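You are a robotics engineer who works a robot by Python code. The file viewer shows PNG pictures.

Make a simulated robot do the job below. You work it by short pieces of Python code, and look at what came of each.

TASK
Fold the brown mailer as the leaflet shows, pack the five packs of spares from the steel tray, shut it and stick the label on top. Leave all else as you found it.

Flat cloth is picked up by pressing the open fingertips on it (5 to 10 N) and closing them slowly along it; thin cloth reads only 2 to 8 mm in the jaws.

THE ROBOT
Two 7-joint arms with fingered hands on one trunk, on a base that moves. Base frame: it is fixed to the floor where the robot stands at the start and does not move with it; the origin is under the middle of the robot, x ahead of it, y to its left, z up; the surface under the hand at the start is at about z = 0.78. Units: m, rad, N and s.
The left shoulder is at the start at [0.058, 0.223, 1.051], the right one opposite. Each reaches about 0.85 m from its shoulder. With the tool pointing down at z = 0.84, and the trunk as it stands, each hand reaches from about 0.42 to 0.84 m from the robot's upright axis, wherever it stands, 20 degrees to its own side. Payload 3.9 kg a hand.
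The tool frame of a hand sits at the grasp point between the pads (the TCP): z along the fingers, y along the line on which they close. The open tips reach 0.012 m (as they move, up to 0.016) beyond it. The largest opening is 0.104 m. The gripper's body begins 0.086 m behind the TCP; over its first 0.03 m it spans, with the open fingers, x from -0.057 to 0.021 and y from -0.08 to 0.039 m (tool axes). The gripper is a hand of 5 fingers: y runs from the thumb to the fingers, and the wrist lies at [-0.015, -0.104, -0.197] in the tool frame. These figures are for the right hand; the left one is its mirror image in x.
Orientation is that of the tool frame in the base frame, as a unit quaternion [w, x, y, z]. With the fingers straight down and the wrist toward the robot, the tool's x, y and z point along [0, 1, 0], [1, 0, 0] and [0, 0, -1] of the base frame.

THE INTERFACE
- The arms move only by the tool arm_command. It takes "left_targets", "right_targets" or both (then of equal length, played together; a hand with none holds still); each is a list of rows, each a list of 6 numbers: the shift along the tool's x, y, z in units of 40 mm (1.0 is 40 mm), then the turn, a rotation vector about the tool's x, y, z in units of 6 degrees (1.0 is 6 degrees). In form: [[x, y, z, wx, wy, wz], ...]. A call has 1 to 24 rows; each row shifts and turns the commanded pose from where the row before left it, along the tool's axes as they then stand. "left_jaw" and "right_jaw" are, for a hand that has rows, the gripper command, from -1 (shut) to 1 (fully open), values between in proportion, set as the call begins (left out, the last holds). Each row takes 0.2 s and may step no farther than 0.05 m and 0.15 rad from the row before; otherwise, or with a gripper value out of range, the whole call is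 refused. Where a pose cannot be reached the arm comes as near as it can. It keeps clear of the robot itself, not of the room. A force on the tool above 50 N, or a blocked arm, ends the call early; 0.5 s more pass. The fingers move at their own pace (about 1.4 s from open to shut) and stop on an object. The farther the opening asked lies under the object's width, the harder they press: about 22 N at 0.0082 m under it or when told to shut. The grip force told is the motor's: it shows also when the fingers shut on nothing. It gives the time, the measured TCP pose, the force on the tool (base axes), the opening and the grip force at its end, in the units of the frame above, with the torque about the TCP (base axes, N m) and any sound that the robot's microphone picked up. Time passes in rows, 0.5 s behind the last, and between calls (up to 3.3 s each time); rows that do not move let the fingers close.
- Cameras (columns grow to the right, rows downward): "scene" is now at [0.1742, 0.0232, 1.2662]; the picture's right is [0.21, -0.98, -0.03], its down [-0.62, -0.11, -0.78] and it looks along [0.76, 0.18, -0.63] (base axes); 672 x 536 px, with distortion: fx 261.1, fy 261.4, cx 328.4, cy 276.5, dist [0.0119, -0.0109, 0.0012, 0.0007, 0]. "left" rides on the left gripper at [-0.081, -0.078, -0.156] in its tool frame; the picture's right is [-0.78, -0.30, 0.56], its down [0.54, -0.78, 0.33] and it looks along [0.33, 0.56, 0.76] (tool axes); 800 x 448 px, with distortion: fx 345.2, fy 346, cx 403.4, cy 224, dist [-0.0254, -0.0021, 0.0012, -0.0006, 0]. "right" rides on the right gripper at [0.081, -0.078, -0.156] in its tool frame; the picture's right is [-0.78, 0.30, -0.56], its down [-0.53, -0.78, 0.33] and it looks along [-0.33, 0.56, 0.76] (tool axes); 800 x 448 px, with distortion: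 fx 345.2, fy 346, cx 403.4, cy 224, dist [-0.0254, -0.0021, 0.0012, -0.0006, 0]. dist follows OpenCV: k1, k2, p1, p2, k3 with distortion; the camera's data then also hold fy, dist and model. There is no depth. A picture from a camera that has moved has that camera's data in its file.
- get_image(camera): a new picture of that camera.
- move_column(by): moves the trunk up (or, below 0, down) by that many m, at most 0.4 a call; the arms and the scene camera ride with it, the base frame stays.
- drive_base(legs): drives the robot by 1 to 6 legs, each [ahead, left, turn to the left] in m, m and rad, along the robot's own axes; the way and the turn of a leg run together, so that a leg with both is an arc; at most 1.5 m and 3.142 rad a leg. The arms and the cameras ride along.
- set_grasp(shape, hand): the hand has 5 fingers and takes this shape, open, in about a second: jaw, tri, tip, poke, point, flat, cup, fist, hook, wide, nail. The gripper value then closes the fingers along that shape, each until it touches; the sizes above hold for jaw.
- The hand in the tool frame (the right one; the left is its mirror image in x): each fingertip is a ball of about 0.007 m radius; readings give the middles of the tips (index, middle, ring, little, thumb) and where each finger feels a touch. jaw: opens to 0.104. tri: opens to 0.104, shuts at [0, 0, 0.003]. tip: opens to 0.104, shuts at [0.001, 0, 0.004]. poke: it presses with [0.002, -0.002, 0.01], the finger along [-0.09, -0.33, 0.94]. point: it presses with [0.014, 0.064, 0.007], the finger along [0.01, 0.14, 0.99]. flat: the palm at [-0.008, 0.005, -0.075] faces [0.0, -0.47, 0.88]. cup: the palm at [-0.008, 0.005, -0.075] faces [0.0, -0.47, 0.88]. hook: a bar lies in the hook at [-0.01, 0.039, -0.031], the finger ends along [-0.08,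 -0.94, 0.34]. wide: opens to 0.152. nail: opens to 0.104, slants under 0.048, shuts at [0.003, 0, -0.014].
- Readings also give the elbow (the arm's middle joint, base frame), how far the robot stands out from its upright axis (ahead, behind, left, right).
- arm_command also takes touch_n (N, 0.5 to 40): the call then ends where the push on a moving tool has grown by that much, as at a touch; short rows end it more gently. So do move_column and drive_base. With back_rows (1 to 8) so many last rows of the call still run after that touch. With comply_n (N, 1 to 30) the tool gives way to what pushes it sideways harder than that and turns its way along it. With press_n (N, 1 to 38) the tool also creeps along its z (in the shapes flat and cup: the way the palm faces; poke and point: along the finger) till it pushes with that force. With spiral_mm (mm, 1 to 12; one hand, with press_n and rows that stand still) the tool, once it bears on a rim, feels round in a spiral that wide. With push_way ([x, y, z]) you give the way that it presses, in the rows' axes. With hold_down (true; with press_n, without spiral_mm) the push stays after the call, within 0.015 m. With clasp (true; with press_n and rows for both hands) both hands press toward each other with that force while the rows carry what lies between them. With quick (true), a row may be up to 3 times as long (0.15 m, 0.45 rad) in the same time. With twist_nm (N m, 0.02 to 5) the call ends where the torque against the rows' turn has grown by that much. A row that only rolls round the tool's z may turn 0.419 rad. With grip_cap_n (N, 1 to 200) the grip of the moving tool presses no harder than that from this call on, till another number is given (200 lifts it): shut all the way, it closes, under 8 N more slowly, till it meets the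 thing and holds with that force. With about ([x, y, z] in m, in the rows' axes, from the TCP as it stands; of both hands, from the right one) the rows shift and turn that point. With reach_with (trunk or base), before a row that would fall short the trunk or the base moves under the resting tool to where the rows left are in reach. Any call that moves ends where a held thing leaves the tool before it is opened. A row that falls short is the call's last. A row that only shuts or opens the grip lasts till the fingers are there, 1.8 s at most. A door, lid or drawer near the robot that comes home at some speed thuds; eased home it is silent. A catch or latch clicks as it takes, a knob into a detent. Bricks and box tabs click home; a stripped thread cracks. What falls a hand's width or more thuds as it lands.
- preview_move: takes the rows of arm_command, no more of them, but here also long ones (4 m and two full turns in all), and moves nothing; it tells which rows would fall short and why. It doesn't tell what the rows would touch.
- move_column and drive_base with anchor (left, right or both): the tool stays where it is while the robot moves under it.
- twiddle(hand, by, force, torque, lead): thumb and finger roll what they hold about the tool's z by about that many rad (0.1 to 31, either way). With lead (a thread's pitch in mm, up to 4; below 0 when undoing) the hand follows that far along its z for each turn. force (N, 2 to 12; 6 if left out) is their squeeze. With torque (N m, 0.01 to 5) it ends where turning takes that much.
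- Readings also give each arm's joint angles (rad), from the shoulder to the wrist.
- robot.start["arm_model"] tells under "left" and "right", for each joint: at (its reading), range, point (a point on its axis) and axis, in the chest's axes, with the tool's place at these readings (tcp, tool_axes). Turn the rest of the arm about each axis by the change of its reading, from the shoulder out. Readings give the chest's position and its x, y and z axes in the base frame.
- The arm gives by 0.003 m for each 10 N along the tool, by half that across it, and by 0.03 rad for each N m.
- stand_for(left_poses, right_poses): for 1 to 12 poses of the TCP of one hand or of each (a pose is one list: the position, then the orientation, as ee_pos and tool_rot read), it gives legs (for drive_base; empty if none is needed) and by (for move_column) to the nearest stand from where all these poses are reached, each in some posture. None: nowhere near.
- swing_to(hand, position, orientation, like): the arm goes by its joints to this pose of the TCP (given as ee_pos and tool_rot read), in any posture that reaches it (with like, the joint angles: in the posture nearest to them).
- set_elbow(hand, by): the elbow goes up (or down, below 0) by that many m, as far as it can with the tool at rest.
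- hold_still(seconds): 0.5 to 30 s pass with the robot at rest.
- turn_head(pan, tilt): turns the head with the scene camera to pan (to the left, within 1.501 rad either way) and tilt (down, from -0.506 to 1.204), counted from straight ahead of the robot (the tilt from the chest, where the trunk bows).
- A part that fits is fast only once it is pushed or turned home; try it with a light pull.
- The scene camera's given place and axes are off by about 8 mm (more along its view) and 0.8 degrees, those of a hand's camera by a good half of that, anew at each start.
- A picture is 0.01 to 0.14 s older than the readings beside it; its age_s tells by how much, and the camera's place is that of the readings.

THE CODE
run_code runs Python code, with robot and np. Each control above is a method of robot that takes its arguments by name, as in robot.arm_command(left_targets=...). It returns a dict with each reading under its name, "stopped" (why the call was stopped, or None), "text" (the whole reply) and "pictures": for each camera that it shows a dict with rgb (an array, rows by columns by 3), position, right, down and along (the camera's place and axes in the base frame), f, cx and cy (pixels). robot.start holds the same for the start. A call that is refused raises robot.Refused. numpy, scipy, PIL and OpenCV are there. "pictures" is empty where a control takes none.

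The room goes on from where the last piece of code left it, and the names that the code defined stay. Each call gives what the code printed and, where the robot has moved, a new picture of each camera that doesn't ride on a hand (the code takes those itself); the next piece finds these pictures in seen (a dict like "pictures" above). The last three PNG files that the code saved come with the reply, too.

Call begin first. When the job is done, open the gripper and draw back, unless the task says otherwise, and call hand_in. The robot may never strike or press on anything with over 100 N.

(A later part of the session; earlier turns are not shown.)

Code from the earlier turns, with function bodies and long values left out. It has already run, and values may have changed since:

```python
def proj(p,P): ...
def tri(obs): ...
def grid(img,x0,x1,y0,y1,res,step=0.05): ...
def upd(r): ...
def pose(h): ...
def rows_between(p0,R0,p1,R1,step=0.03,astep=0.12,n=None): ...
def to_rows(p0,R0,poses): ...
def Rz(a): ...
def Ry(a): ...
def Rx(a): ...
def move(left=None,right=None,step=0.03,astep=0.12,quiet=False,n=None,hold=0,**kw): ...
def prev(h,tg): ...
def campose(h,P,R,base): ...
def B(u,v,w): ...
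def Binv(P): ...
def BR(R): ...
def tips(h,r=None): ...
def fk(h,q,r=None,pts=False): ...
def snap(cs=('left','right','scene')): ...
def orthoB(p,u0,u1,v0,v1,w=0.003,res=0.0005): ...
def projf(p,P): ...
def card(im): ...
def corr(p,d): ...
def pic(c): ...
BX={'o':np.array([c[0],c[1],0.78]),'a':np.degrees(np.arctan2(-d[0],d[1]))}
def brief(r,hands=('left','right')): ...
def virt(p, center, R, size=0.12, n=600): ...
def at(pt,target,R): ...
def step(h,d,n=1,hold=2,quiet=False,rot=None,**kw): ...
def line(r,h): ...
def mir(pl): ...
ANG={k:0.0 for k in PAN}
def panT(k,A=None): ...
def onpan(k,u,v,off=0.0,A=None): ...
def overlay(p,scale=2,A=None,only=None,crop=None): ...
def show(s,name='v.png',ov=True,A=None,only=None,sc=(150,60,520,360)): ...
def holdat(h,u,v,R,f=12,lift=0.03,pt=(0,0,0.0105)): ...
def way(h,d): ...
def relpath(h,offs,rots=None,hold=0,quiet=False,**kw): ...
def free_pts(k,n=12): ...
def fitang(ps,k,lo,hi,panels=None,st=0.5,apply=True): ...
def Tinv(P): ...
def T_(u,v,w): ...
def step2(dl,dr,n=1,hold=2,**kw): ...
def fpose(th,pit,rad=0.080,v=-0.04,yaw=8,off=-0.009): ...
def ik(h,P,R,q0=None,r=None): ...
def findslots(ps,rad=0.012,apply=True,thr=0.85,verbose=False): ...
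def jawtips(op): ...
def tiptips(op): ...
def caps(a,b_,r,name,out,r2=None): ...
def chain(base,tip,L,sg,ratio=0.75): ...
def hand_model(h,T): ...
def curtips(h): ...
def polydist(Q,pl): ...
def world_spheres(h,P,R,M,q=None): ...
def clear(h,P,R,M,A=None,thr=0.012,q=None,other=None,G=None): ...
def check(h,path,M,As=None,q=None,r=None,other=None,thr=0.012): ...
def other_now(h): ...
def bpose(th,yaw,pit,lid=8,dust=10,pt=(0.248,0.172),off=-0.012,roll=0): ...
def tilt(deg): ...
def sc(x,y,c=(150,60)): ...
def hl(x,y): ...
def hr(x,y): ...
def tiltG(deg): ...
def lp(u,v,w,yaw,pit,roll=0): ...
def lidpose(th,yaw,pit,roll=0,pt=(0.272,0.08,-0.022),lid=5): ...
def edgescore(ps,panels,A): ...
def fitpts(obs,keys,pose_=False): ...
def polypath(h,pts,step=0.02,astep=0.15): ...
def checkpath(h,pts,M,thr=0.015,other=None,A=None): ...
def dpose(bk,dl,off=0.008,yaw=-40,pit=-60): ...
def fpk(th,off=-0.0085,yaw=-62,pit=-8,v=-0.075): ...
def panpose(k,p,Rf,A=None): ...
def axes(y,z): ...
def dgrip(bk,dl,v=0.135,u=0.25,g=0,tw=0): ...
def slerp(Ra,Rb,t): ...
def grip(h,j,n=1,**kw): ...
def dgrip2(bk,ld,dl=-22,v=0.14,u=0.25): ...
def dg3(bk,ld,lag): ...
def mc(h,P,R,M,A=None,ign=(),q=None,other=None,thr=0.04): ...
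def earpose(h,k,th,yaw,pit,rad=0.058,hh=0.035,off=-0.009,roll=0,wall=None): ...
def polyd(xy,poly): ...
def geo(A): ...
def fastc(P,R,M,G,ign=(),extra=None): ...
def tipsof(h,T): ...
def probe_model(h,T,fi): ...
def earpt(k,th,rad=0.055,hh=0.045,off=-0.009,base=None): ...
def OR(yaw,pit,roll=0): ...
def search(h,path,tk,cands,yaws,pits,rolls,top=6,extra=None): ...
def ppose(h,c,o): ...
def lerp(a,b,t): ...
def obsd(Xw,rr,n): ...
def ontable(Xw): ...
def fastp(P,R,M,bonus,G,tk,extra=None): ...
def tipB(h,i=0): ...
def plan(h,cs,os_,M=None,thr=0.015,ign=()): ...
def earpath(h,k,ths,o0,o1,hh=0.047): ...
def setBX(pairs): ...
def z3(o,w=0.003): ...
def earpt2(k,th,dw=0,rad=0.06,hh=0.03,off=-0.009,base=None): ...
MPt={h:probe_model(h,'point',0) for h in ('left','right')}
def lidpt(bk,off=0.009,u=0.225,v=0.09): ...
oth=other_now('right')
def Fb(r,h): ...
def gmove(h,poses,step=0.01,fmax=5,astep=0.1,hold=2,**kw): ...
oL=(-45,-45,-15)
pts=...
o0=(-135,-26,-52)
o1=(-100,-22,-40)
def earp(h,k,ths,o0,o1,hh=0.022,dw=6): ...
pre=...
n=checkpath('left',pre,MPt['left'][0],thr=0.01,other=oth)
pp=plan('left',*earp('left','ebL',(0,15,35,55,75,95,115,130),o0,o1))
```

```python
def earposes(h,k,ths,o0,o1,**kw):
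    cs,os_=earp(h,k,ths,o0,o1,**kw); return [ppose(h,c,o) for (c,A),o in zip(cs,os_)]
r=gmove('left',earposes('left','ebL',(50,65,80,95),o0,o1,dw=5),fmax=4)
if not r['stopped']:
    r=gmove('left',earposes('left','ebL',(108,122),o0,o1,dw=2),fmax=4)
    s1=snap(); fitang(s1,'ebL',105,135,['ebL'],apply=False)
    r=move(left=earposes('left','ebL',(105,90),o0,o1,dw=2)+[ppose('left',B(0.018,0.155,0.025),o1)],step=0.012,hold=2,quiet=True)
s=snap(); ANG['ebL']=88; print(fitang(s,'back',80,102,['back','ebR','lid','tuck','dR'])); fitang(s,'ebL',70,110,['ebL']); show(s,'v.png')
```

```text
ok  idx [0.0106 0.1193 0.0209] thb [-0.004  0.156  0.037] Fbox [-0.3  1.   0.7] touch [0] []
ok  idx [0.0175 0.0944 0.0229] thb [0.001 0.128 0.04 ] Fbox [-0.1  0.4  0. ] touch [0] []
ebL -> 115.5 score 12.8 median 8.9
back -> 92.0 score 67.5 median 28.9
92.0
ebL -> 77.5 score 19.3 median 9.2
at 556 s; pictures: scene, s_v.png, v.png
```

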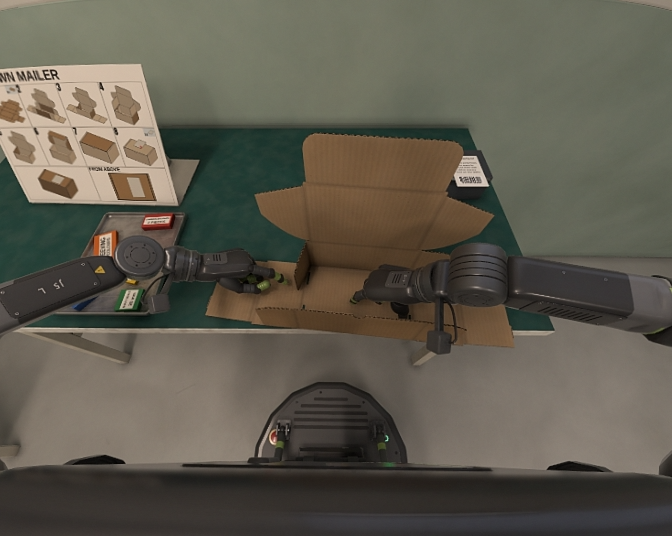

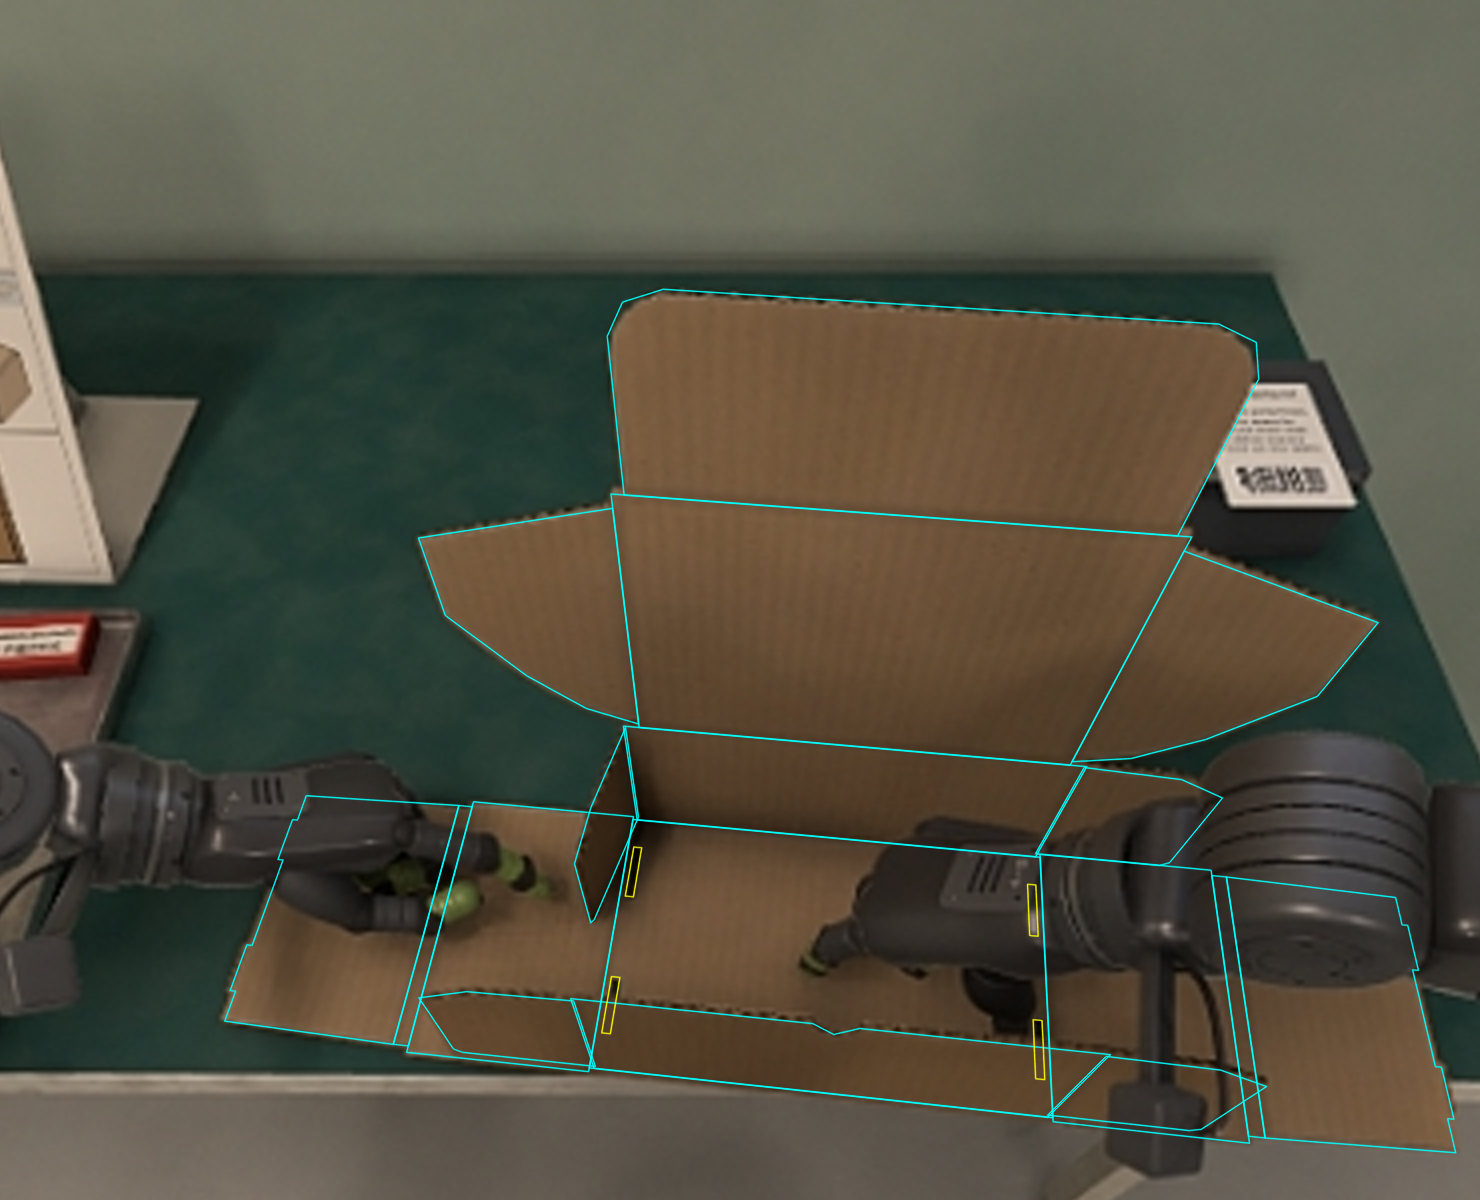

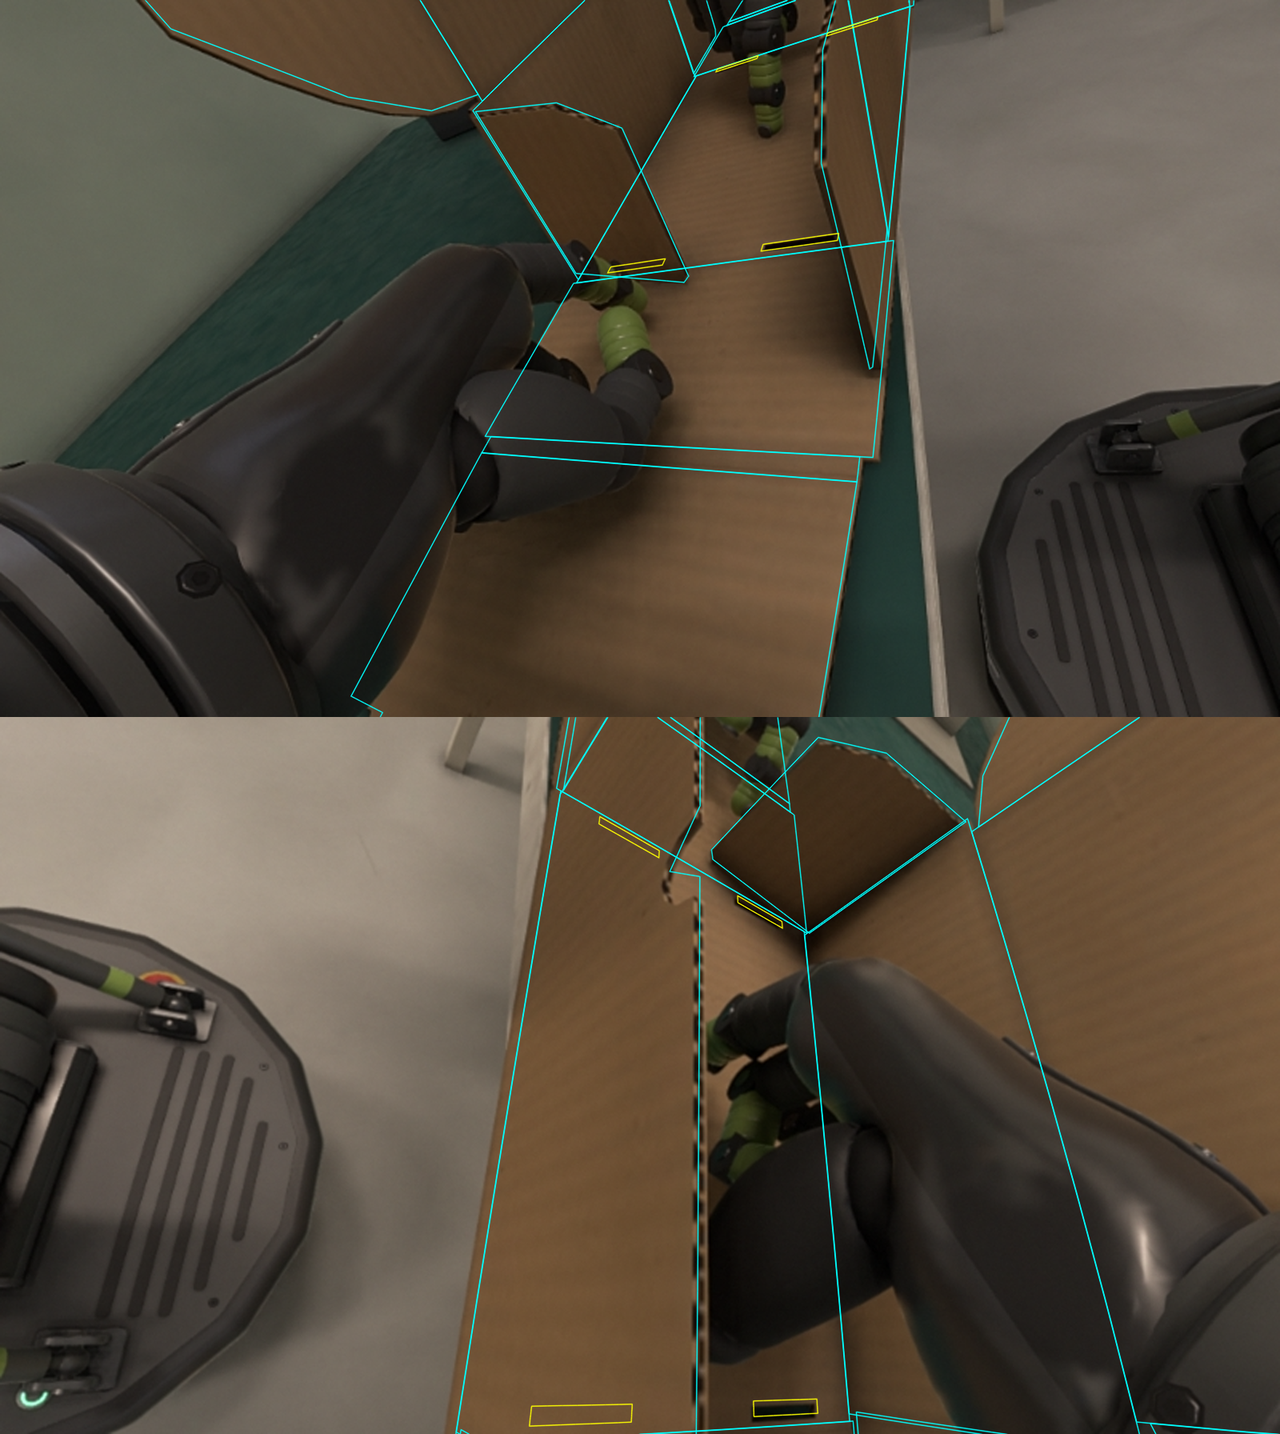

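```python
ANG['back']=91.5
o2=(-82,-22,-20)
cs,os_=earp('left','ebL',(85,100,115,128,137),o1,o2,dw=1)
pp=plan('left',cs,os_,thr=0.008)
r=gmove('left',pp,fmax=4,hold=3)
s1=snap(); fitang(s1,'ebL',115,145,['ebL'],apply=False)
r=move(left=pp[::-1][1:]+[ppose('left',B(0.016,0.15,0.027),o2)],step=0.015,hold=2,quiet=True)
s=snap(); print(fitang(s,'back',80,102,['back','ebR','lid','tuck','dR'])); fitang(s,'ebL',75,110,['ebL']); show(s,'v.png')
```

```text
[0.019 0.128 0.022]  [ 0.9  1.1 -1.3  2.  -1.2  0.5  2.3] index3/ebL:1
[0.015 0.113 0.021]  [ 0.9  1.1 -1.4  2.  -1.3  0.4  2.4] index3/ebL:1
[0.015 0.096 0.021]  [ 1.   1.1 -1.4  2.  -1.4  0.4  2.5] index3/ebL:1
[0.019 0.082 0.022]  [ 1.   1.1 -1.4  2.  -1.5  0.4  2.6] index3/ebL:1 index2/ebL:8
[0.024 0.073 0.022]  [ 1.   1.  -1.4  2.  -1.5  0.4  2.6] index3/ebL:1 index2/ebL:7
ok  idx [0.0237 0.0763 0.02  ] thb [0.005 0.112 0.033] Fbox [-1.1  0.6  0.8] touch [0] []
ebL -> 136.0 score 19.7 median 9.8
back -> 90.5 score 71.4 median 31.2
90.5
ebL -> 93.5 score 21.3 median 10.5
at 564 s; pictures: scene, s_v.png, v.png
```

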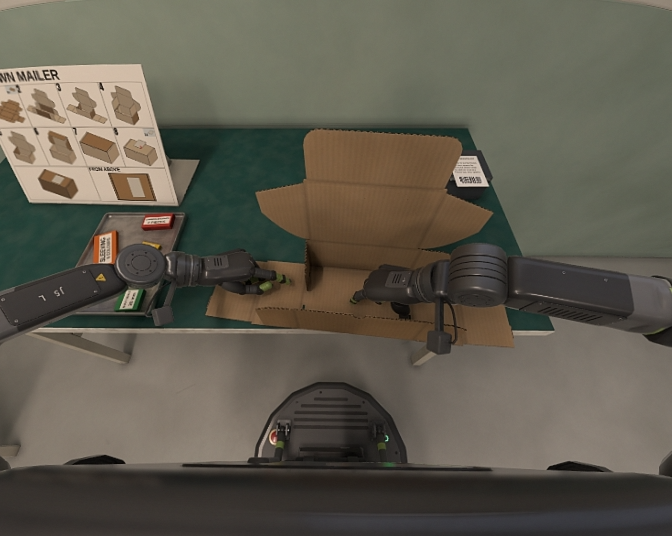

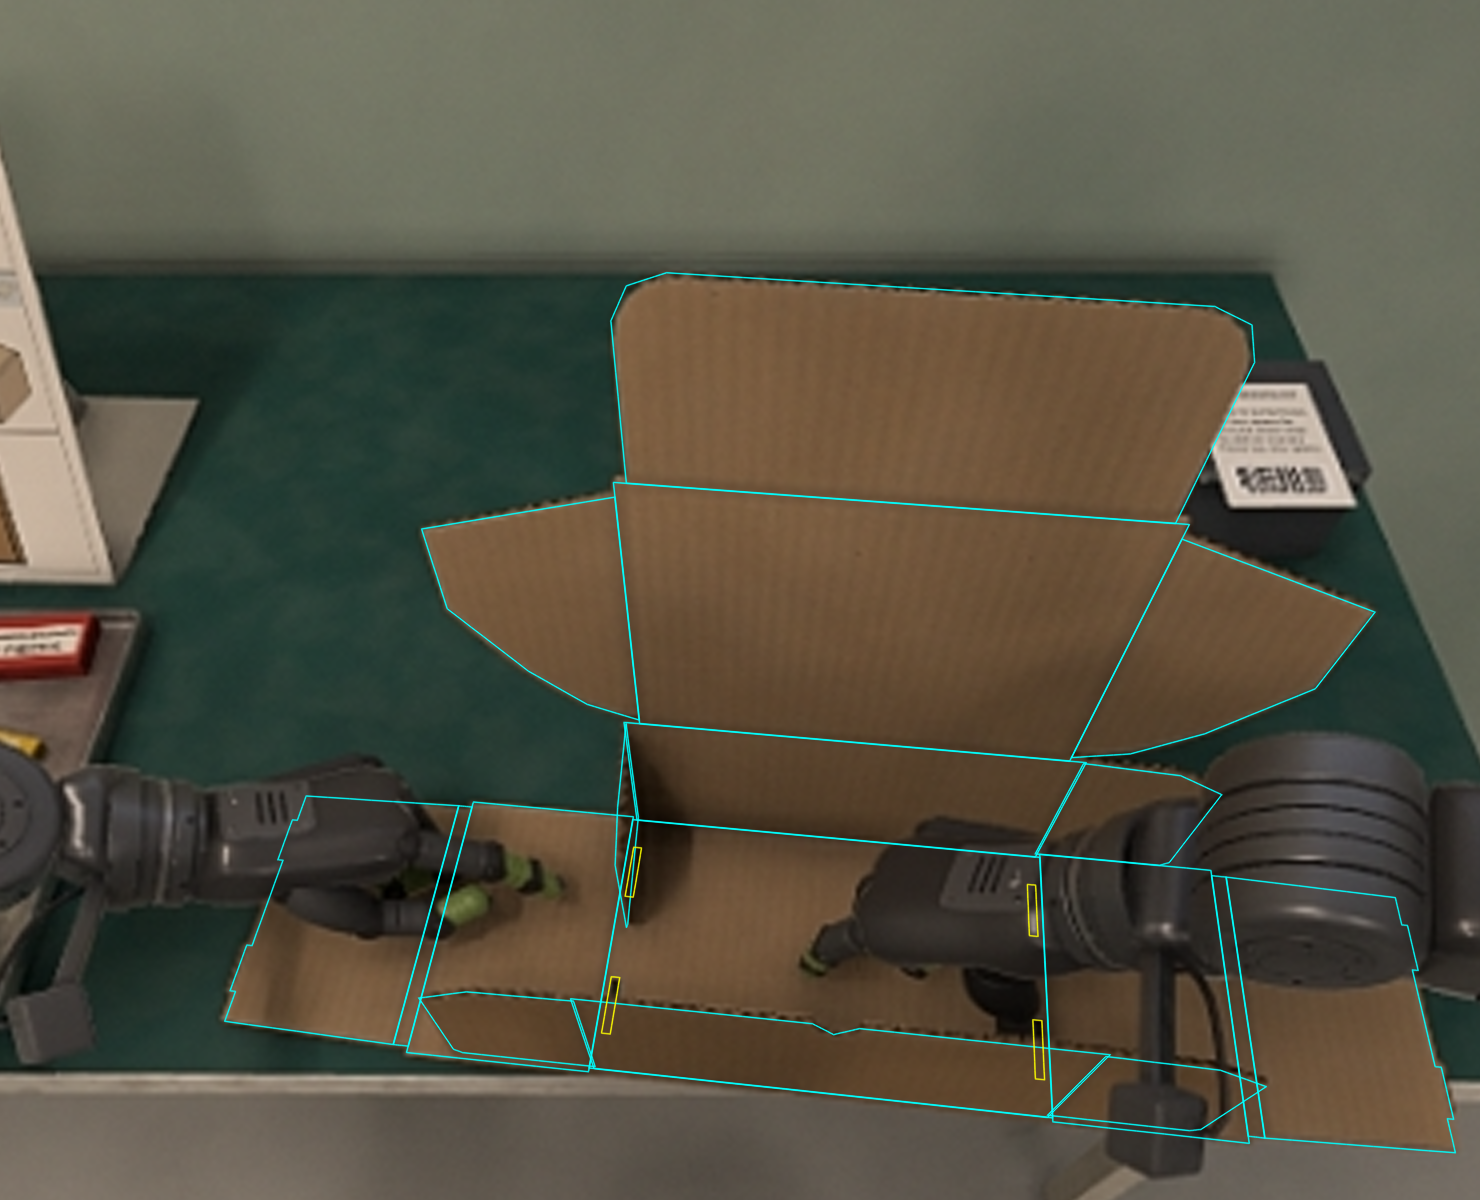

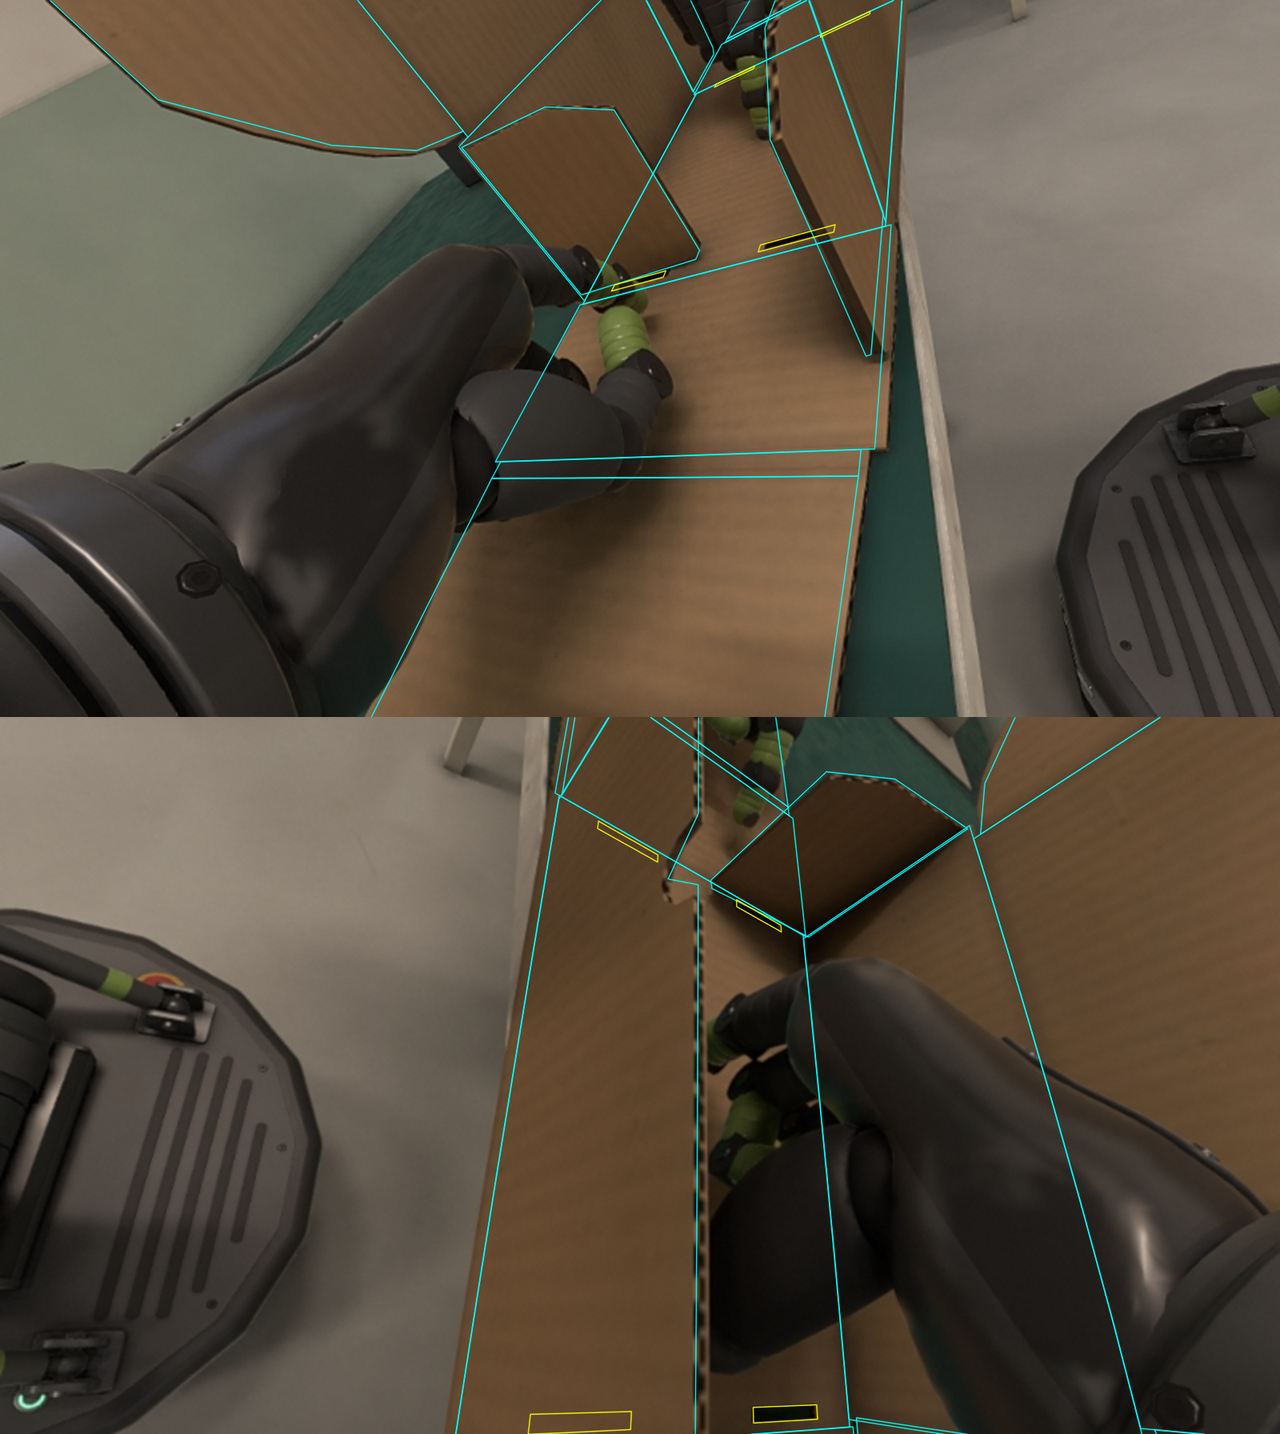

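```python
oth=other_now('right')
for ths in ((0,15,30,50),(50,70,95),(95,115,137)):
    print(ths)
    path=[earpt2('efL',th,dw=6 if th>0 else 0,hh=0.022) for th in ths]
    if ths[0]==0: path=[(B(-0.105,0.174,0.024),dict(ANG))]+path
    search('left',path,['efL'],[('point',0)],range(15,-121,-15),(-10,-20,-30,-40),(-45,-30,-15,0,15,30,45),top=8,extra=oth)
```

```text
(0, 15, 30, 50)
point 0 (np.float64(13.0), -30, -20, 45, 'index3/oL@4')
point 0 (np.float64(13.0), -30, -20, 30, 'index3/oL@4')
point 0 (np.float64(13.0), -45, -20, 15, 'index3/oL@4')
point 0 (np.float64(13.0), -45, -20, 0, 'index3/oL@4')
(50, 70, 95)
point 0 (np.float64(9.0), -15, -10, 45, 'index3/ebL@2')
point 0 (np.float64(9.0), -15, -10, 30, 'index3/ebL@2')
point 0 (np.float64(9.0), -15, -20, 45, 'index3/ebL@2')
point 0 (np.float64(9.0), -15, -20, 30, 'index3/ebL@2')
point 0 (np.float64(9.0), -15, -30, 45, 'index3/ebL@2')
point 0 (np.float64(9.0), -30, -10, 45, 'index3/ebL@2')
point 0 (np.float64(9.0), -30, -10, 30, 'index3/ebL@2')
point 0 (np.float64(9.0), -30, -10, 15, 'index3/ebL@2')
(95, 115, 137)
point 0 (np.float64(9.0), -75, -20, 0, 'index3/ebL@0')
point 0 (np.float64(9.0), -90, -10, -15, 'index3/ebL@0')
point 0 (np.float64(9.0), -90, -20, -15, 'index3/ebL@0')
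point 0 (np.float64(8.8), -105, -10, -30, 'index1/ebL@1')
point 0 (np.float64(8.4), -75, -10, 0, 'index1/efL@2')
point 0 (np.float64(8.3), -60, -20, 15, 'index1/efL@2')
point 0 (np.float64(8.1), -105, -20, -30, 'index2/ebL@1')
point 0 (np.float64(7.3), -45, -30, 45, 'index1/efL@2')
at 564 s; pictures: none, as the robot has not moved
```

```python
o0=(-48,-20,8); o1=(-85,-20,-10)
pre=[ppose('left',B(0.005,0.22,0.04),o2),ppose('left',B(-0.06,0.235,0.04),(-70,-20,-8)),ppose('left',B(-0.108,0.215,0.035),o0),ppose('left',B(-0.102,0.174,0.025),o0)]
n=checkpath('left',pre,MPt['left'][0],thr=0.01,other=oth)
pp=plan('left',*earp('left','efL',(0,15,35,50,65,80,95,110,125,137),o0,o1,dw=3),thr=0.01)
print(prev('left',pre+pp))
```

```text
path checked, 0 remarks; end q [ 0.58  1.58 -1.4   2.41  0.   -0.02  0.77]
[-0.085  0.174  0.024]  [ 0.5  1.5 -1.3  2.4 -2.   0.1  2.8] index3/efL:1 index2/efL:5
[-0.068  0.174  0.024]  [ 0.6  1.5 -1.3  2.3 -1.8  0.1  2.7] index3/efL:1 index2/efL:7
[-0.048  0.167  0.023]  [ 0.6  1.4 -1.3  2.3 -1.9  0.2  2.8] index3/efL:1 index2/efL:9
[-0.036  0.158  0.022]  [ 0.6  1.4 -1.2  2.2 -1.5  0.3  2.4] index3/efL:1 index2/efL:9
[-0.026  0.147  0.022]  [ 0.6  1.3 -1.1  2.2 -1.3  0.4  2.2] index3/efL:1 index2/efL:9
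[-0.02   0.133  0.022]  [ 0.7  1.2 -1.1  2.1 -1.3  0.5  2.2] index3/efL:1 index2/efL:9
[-0.015  0.118  0.021]  [ 0.7  1.1 -1.1  2.  -1.3  0.6  2.2] index3/efL:1 index2/efL:8
[-0.014  0.102  0.021]  [ 0.8  1.1 -1.1  2.  -1.3  0.7  2.2] index3/efL:1 index2/efL:8 index2/ebL:8 index3/ebL:9
[-0.018  0.085  0.021]  [ 0.8  1.  -1.2  2.  -1.3  0.6  2.3] index3/efL:1 index2/efL:6
[-0.024  0.073  0.022]  [ 0.8  1.  -1.2  2.1 -1.4  0.6  2.3] index3/efL:1 index2/efL:5
every row is in reach
left fingertips at the last pose, as now bent (base frame): [[0.369, 0.275, 0.798], [0.397, 0.359, 0.827], [0.411, 0.362, 0.83], [0.424, 0.365, 0.834], [0.368, 0.314, 0.813]]
{'stopped': None, 'text': 'every row is in reach\nleft fingertips at the last pose, as now bent (base frame): [[0.369, 0.275, 0.798], [0.397, 0.359, 0.827], [0.411, 0.362, 0.83], [0.424, 0.365, 0.834], [0.368, 0.314, 0.813]]', 'every row is in reach': '', 'left fingertips at the last pose, as now bent (base frame)': [[0.369, 0.275, 0.798], [0.397, 0.359, 0.827], [0.411, 0.362, 0.83], [0.424, 0.365, 0.834], [0.368, 0.314, 0.813]], 'pictures': {}}
at 564 s; pictures: scene
```

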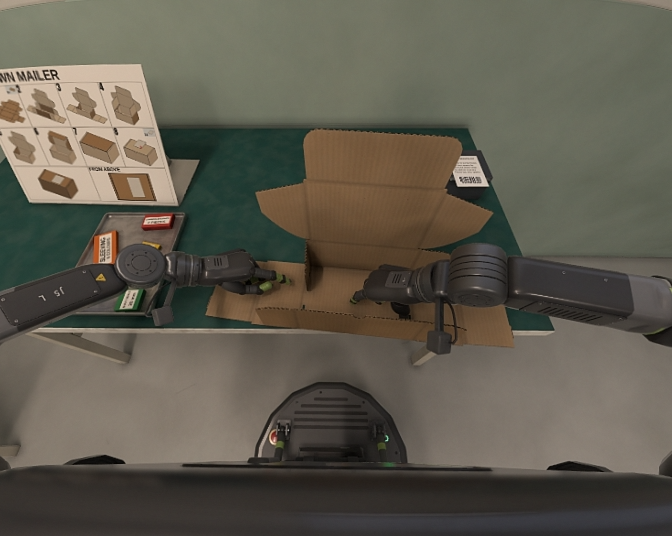

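```python
r=move(left=pre,step=0.02,hold=2,quiet=True); print(r['stopped'],tipB('left'),np.round(r['left_joint angles'],2))
r=gmove('left',pp[:4],fmax=4)
s=snap(); show(s,'v.png',A=dict(ANG,efL=50,front=93))
```

```text
None [-0.10334511  0.17438331  0.02408103] [ 0.67  1.59 -1.49  2.41 -0.16 -0.02  0.93]
ok  idx [-0.0346  0.1621  0.0179] thb [-0.058  0.195  0.032] Fbox [-0.9  0.1 -0.5] touch [0] []
at 572 s; pictures: scene, s_v.png, v.png
```

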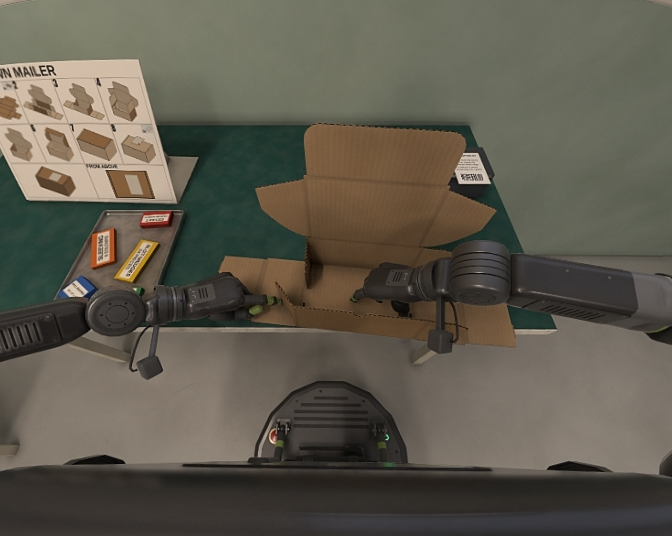

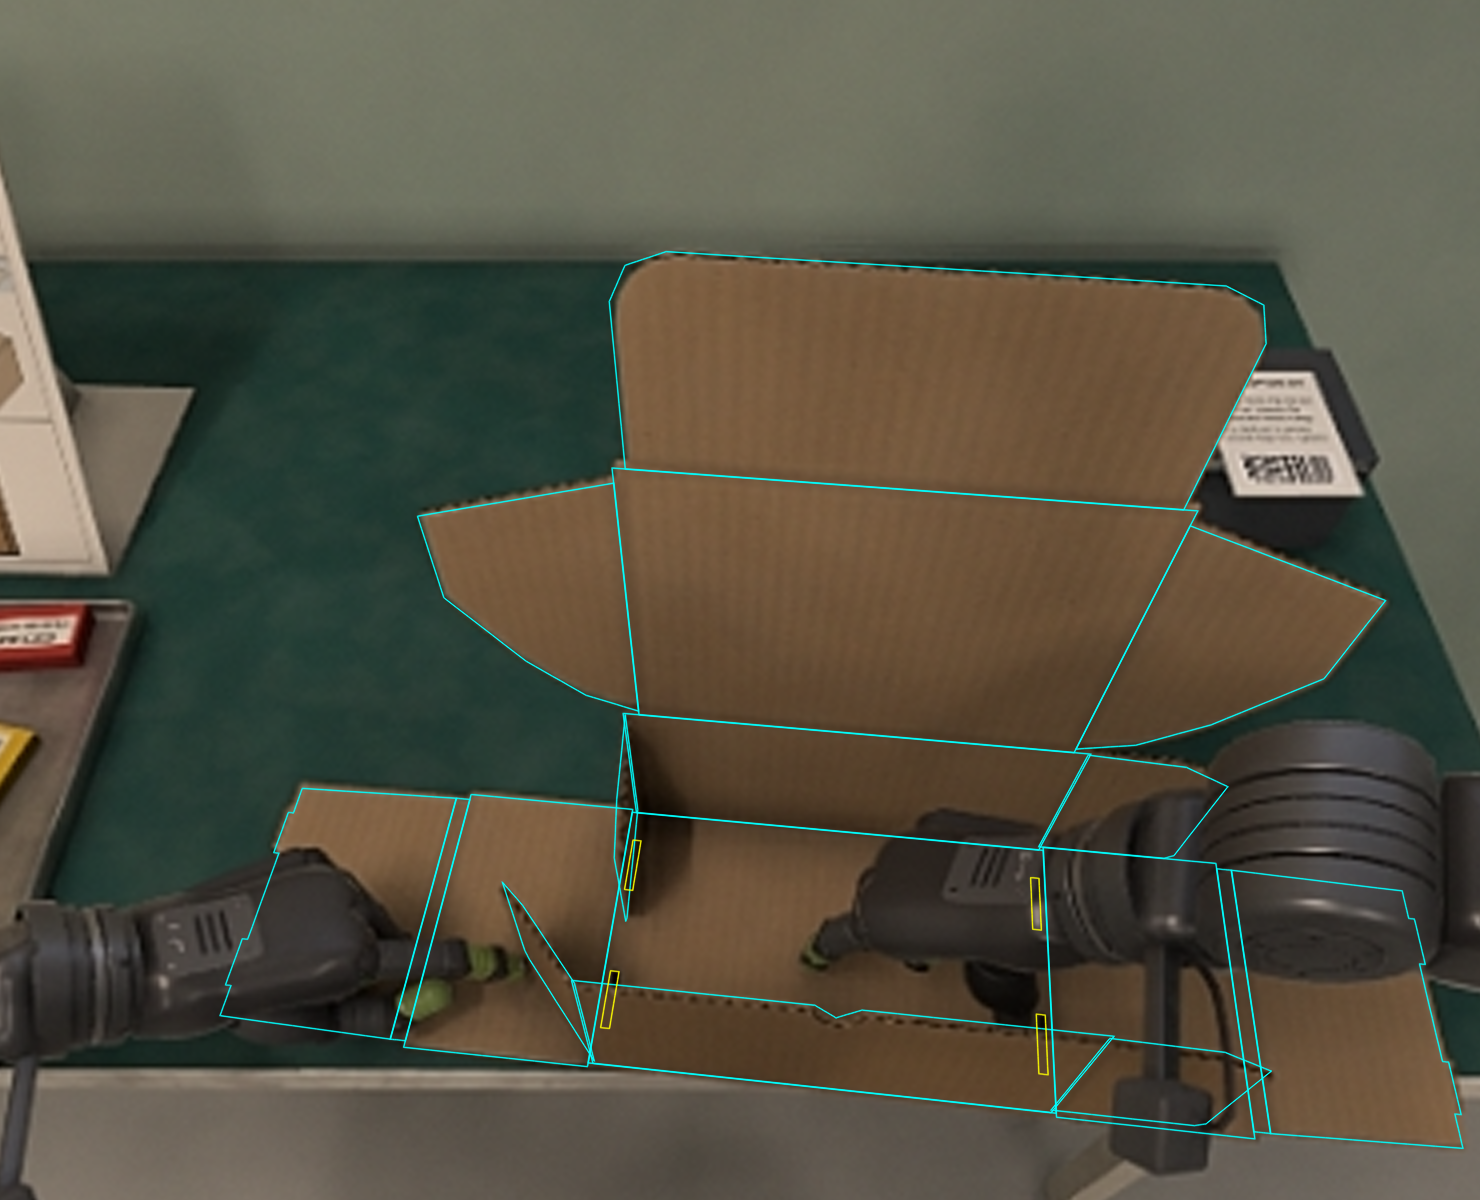

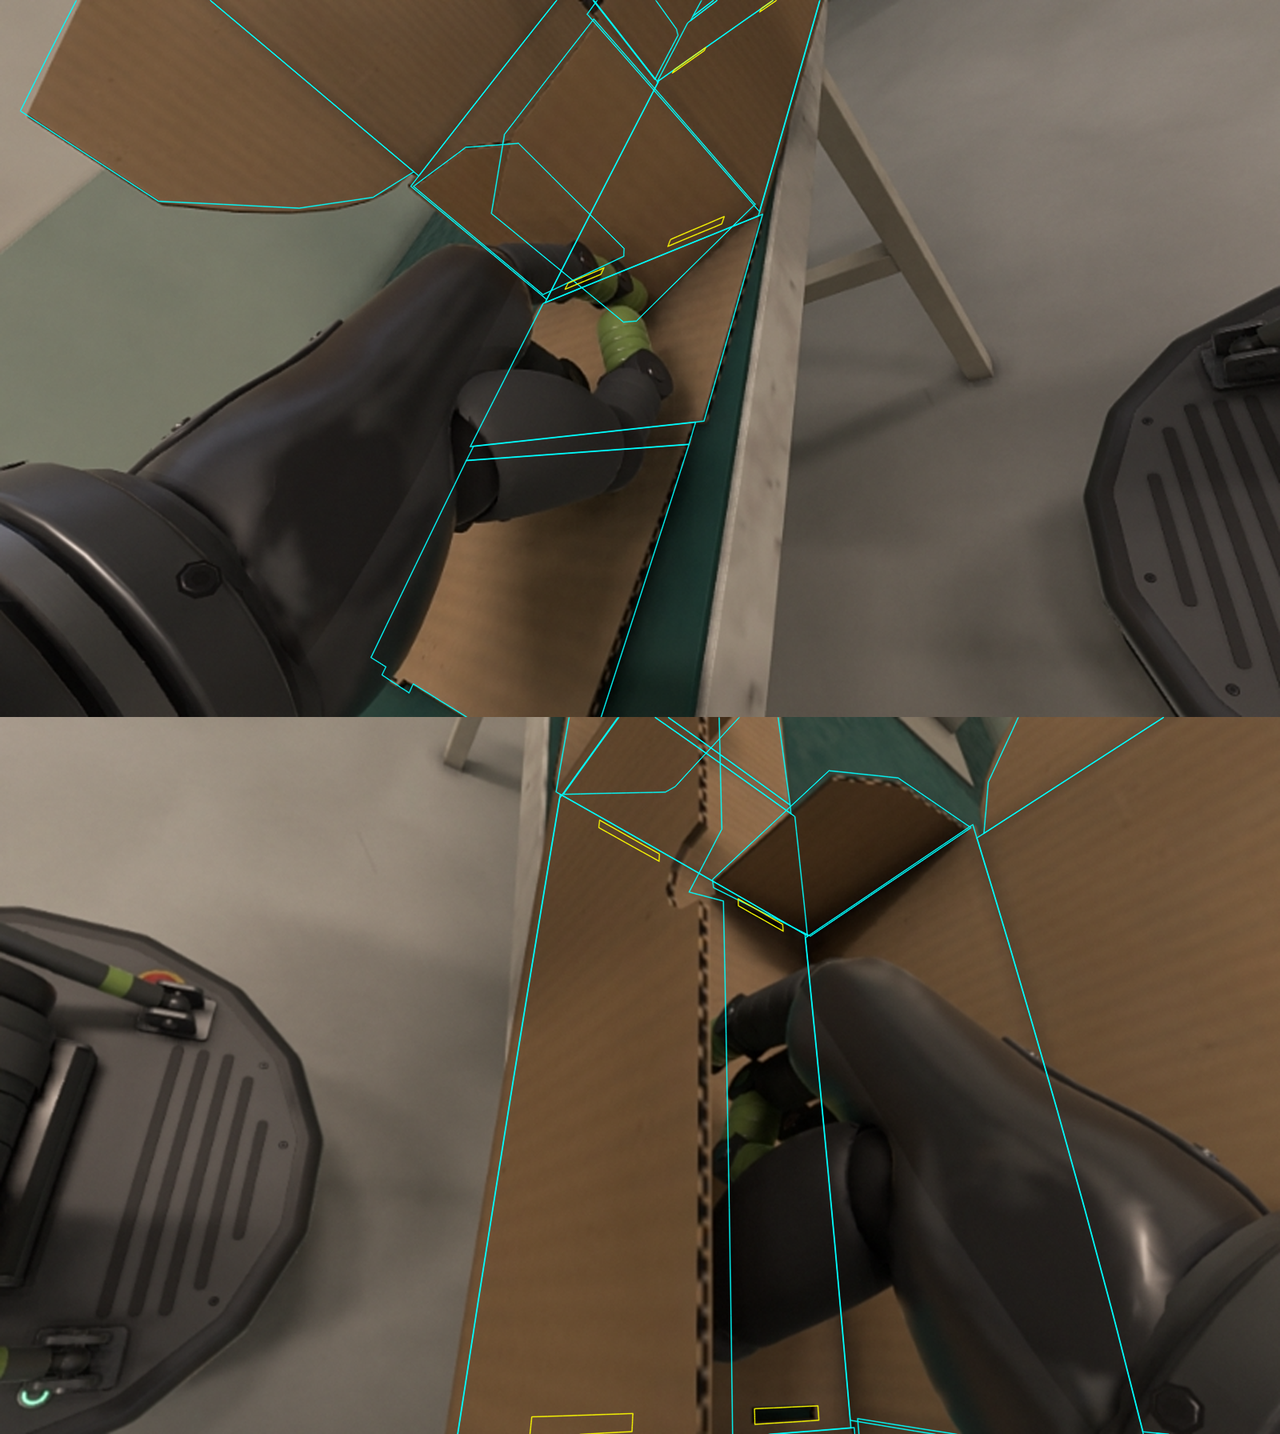

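```python
def earp(h,k,ths,o0,o1,hh=0.022,dw=6):
    cs=[];os_=[]
    for th in ths:
        rad=np.interp(th,[0,85,130],[0.059,0.054,0.062])
        cs.append(earpt2(k,th,dw=dw*min(1,th/20),hh=hh,rad=rad)); os_.append(lerp(o0,o1,np.clip((th-35)/70,0,1)))
    return cs,os_
pp=earposes('left','efL',(65,80,95,110,125,137),o0,o1,dw=1,hh=0.023)
r=gmove('left',pp[:3],fmax=4,hold=1)
if not r['stopped']: r=gmove('left',pp[3:],fmax=4,hold=3)
s1=snap(); fitang(s1,'efL',115,145,['efL'],apply=False)
r=move(left=pp[::-1][1:4]+[ppose('left',B(-0.02,0.15,0.027),o1)],step=0.015,hold=2,quiet=True)
s=snap(); ANG['efL']=92; print(fitang(s,'front',80,102,['front','efR'])); fitang(s,'efL',75,110,['efL']); show(s,'v.png')
```

```text
ok  idx [-0.0228  0.1208  0.0222] thb [-0.036  0.158  0.038] Fbox [ 0.7  0.3 -0.2] touch [0] []
ok  idx [-0.0259  0.0781  0.021 ] thb [-0.037  0.116  0.037] Fbox [0.3 0.3 0.7] touch [0] []
efL -> 133.0 score 13.0 median 6.8
front -> 89.5 score 16.9 median 7.5
89.5
efL -> 89.5 score 14.8 median 8.1
at 580 s; pictures: scene, s_v.png, v.png
```

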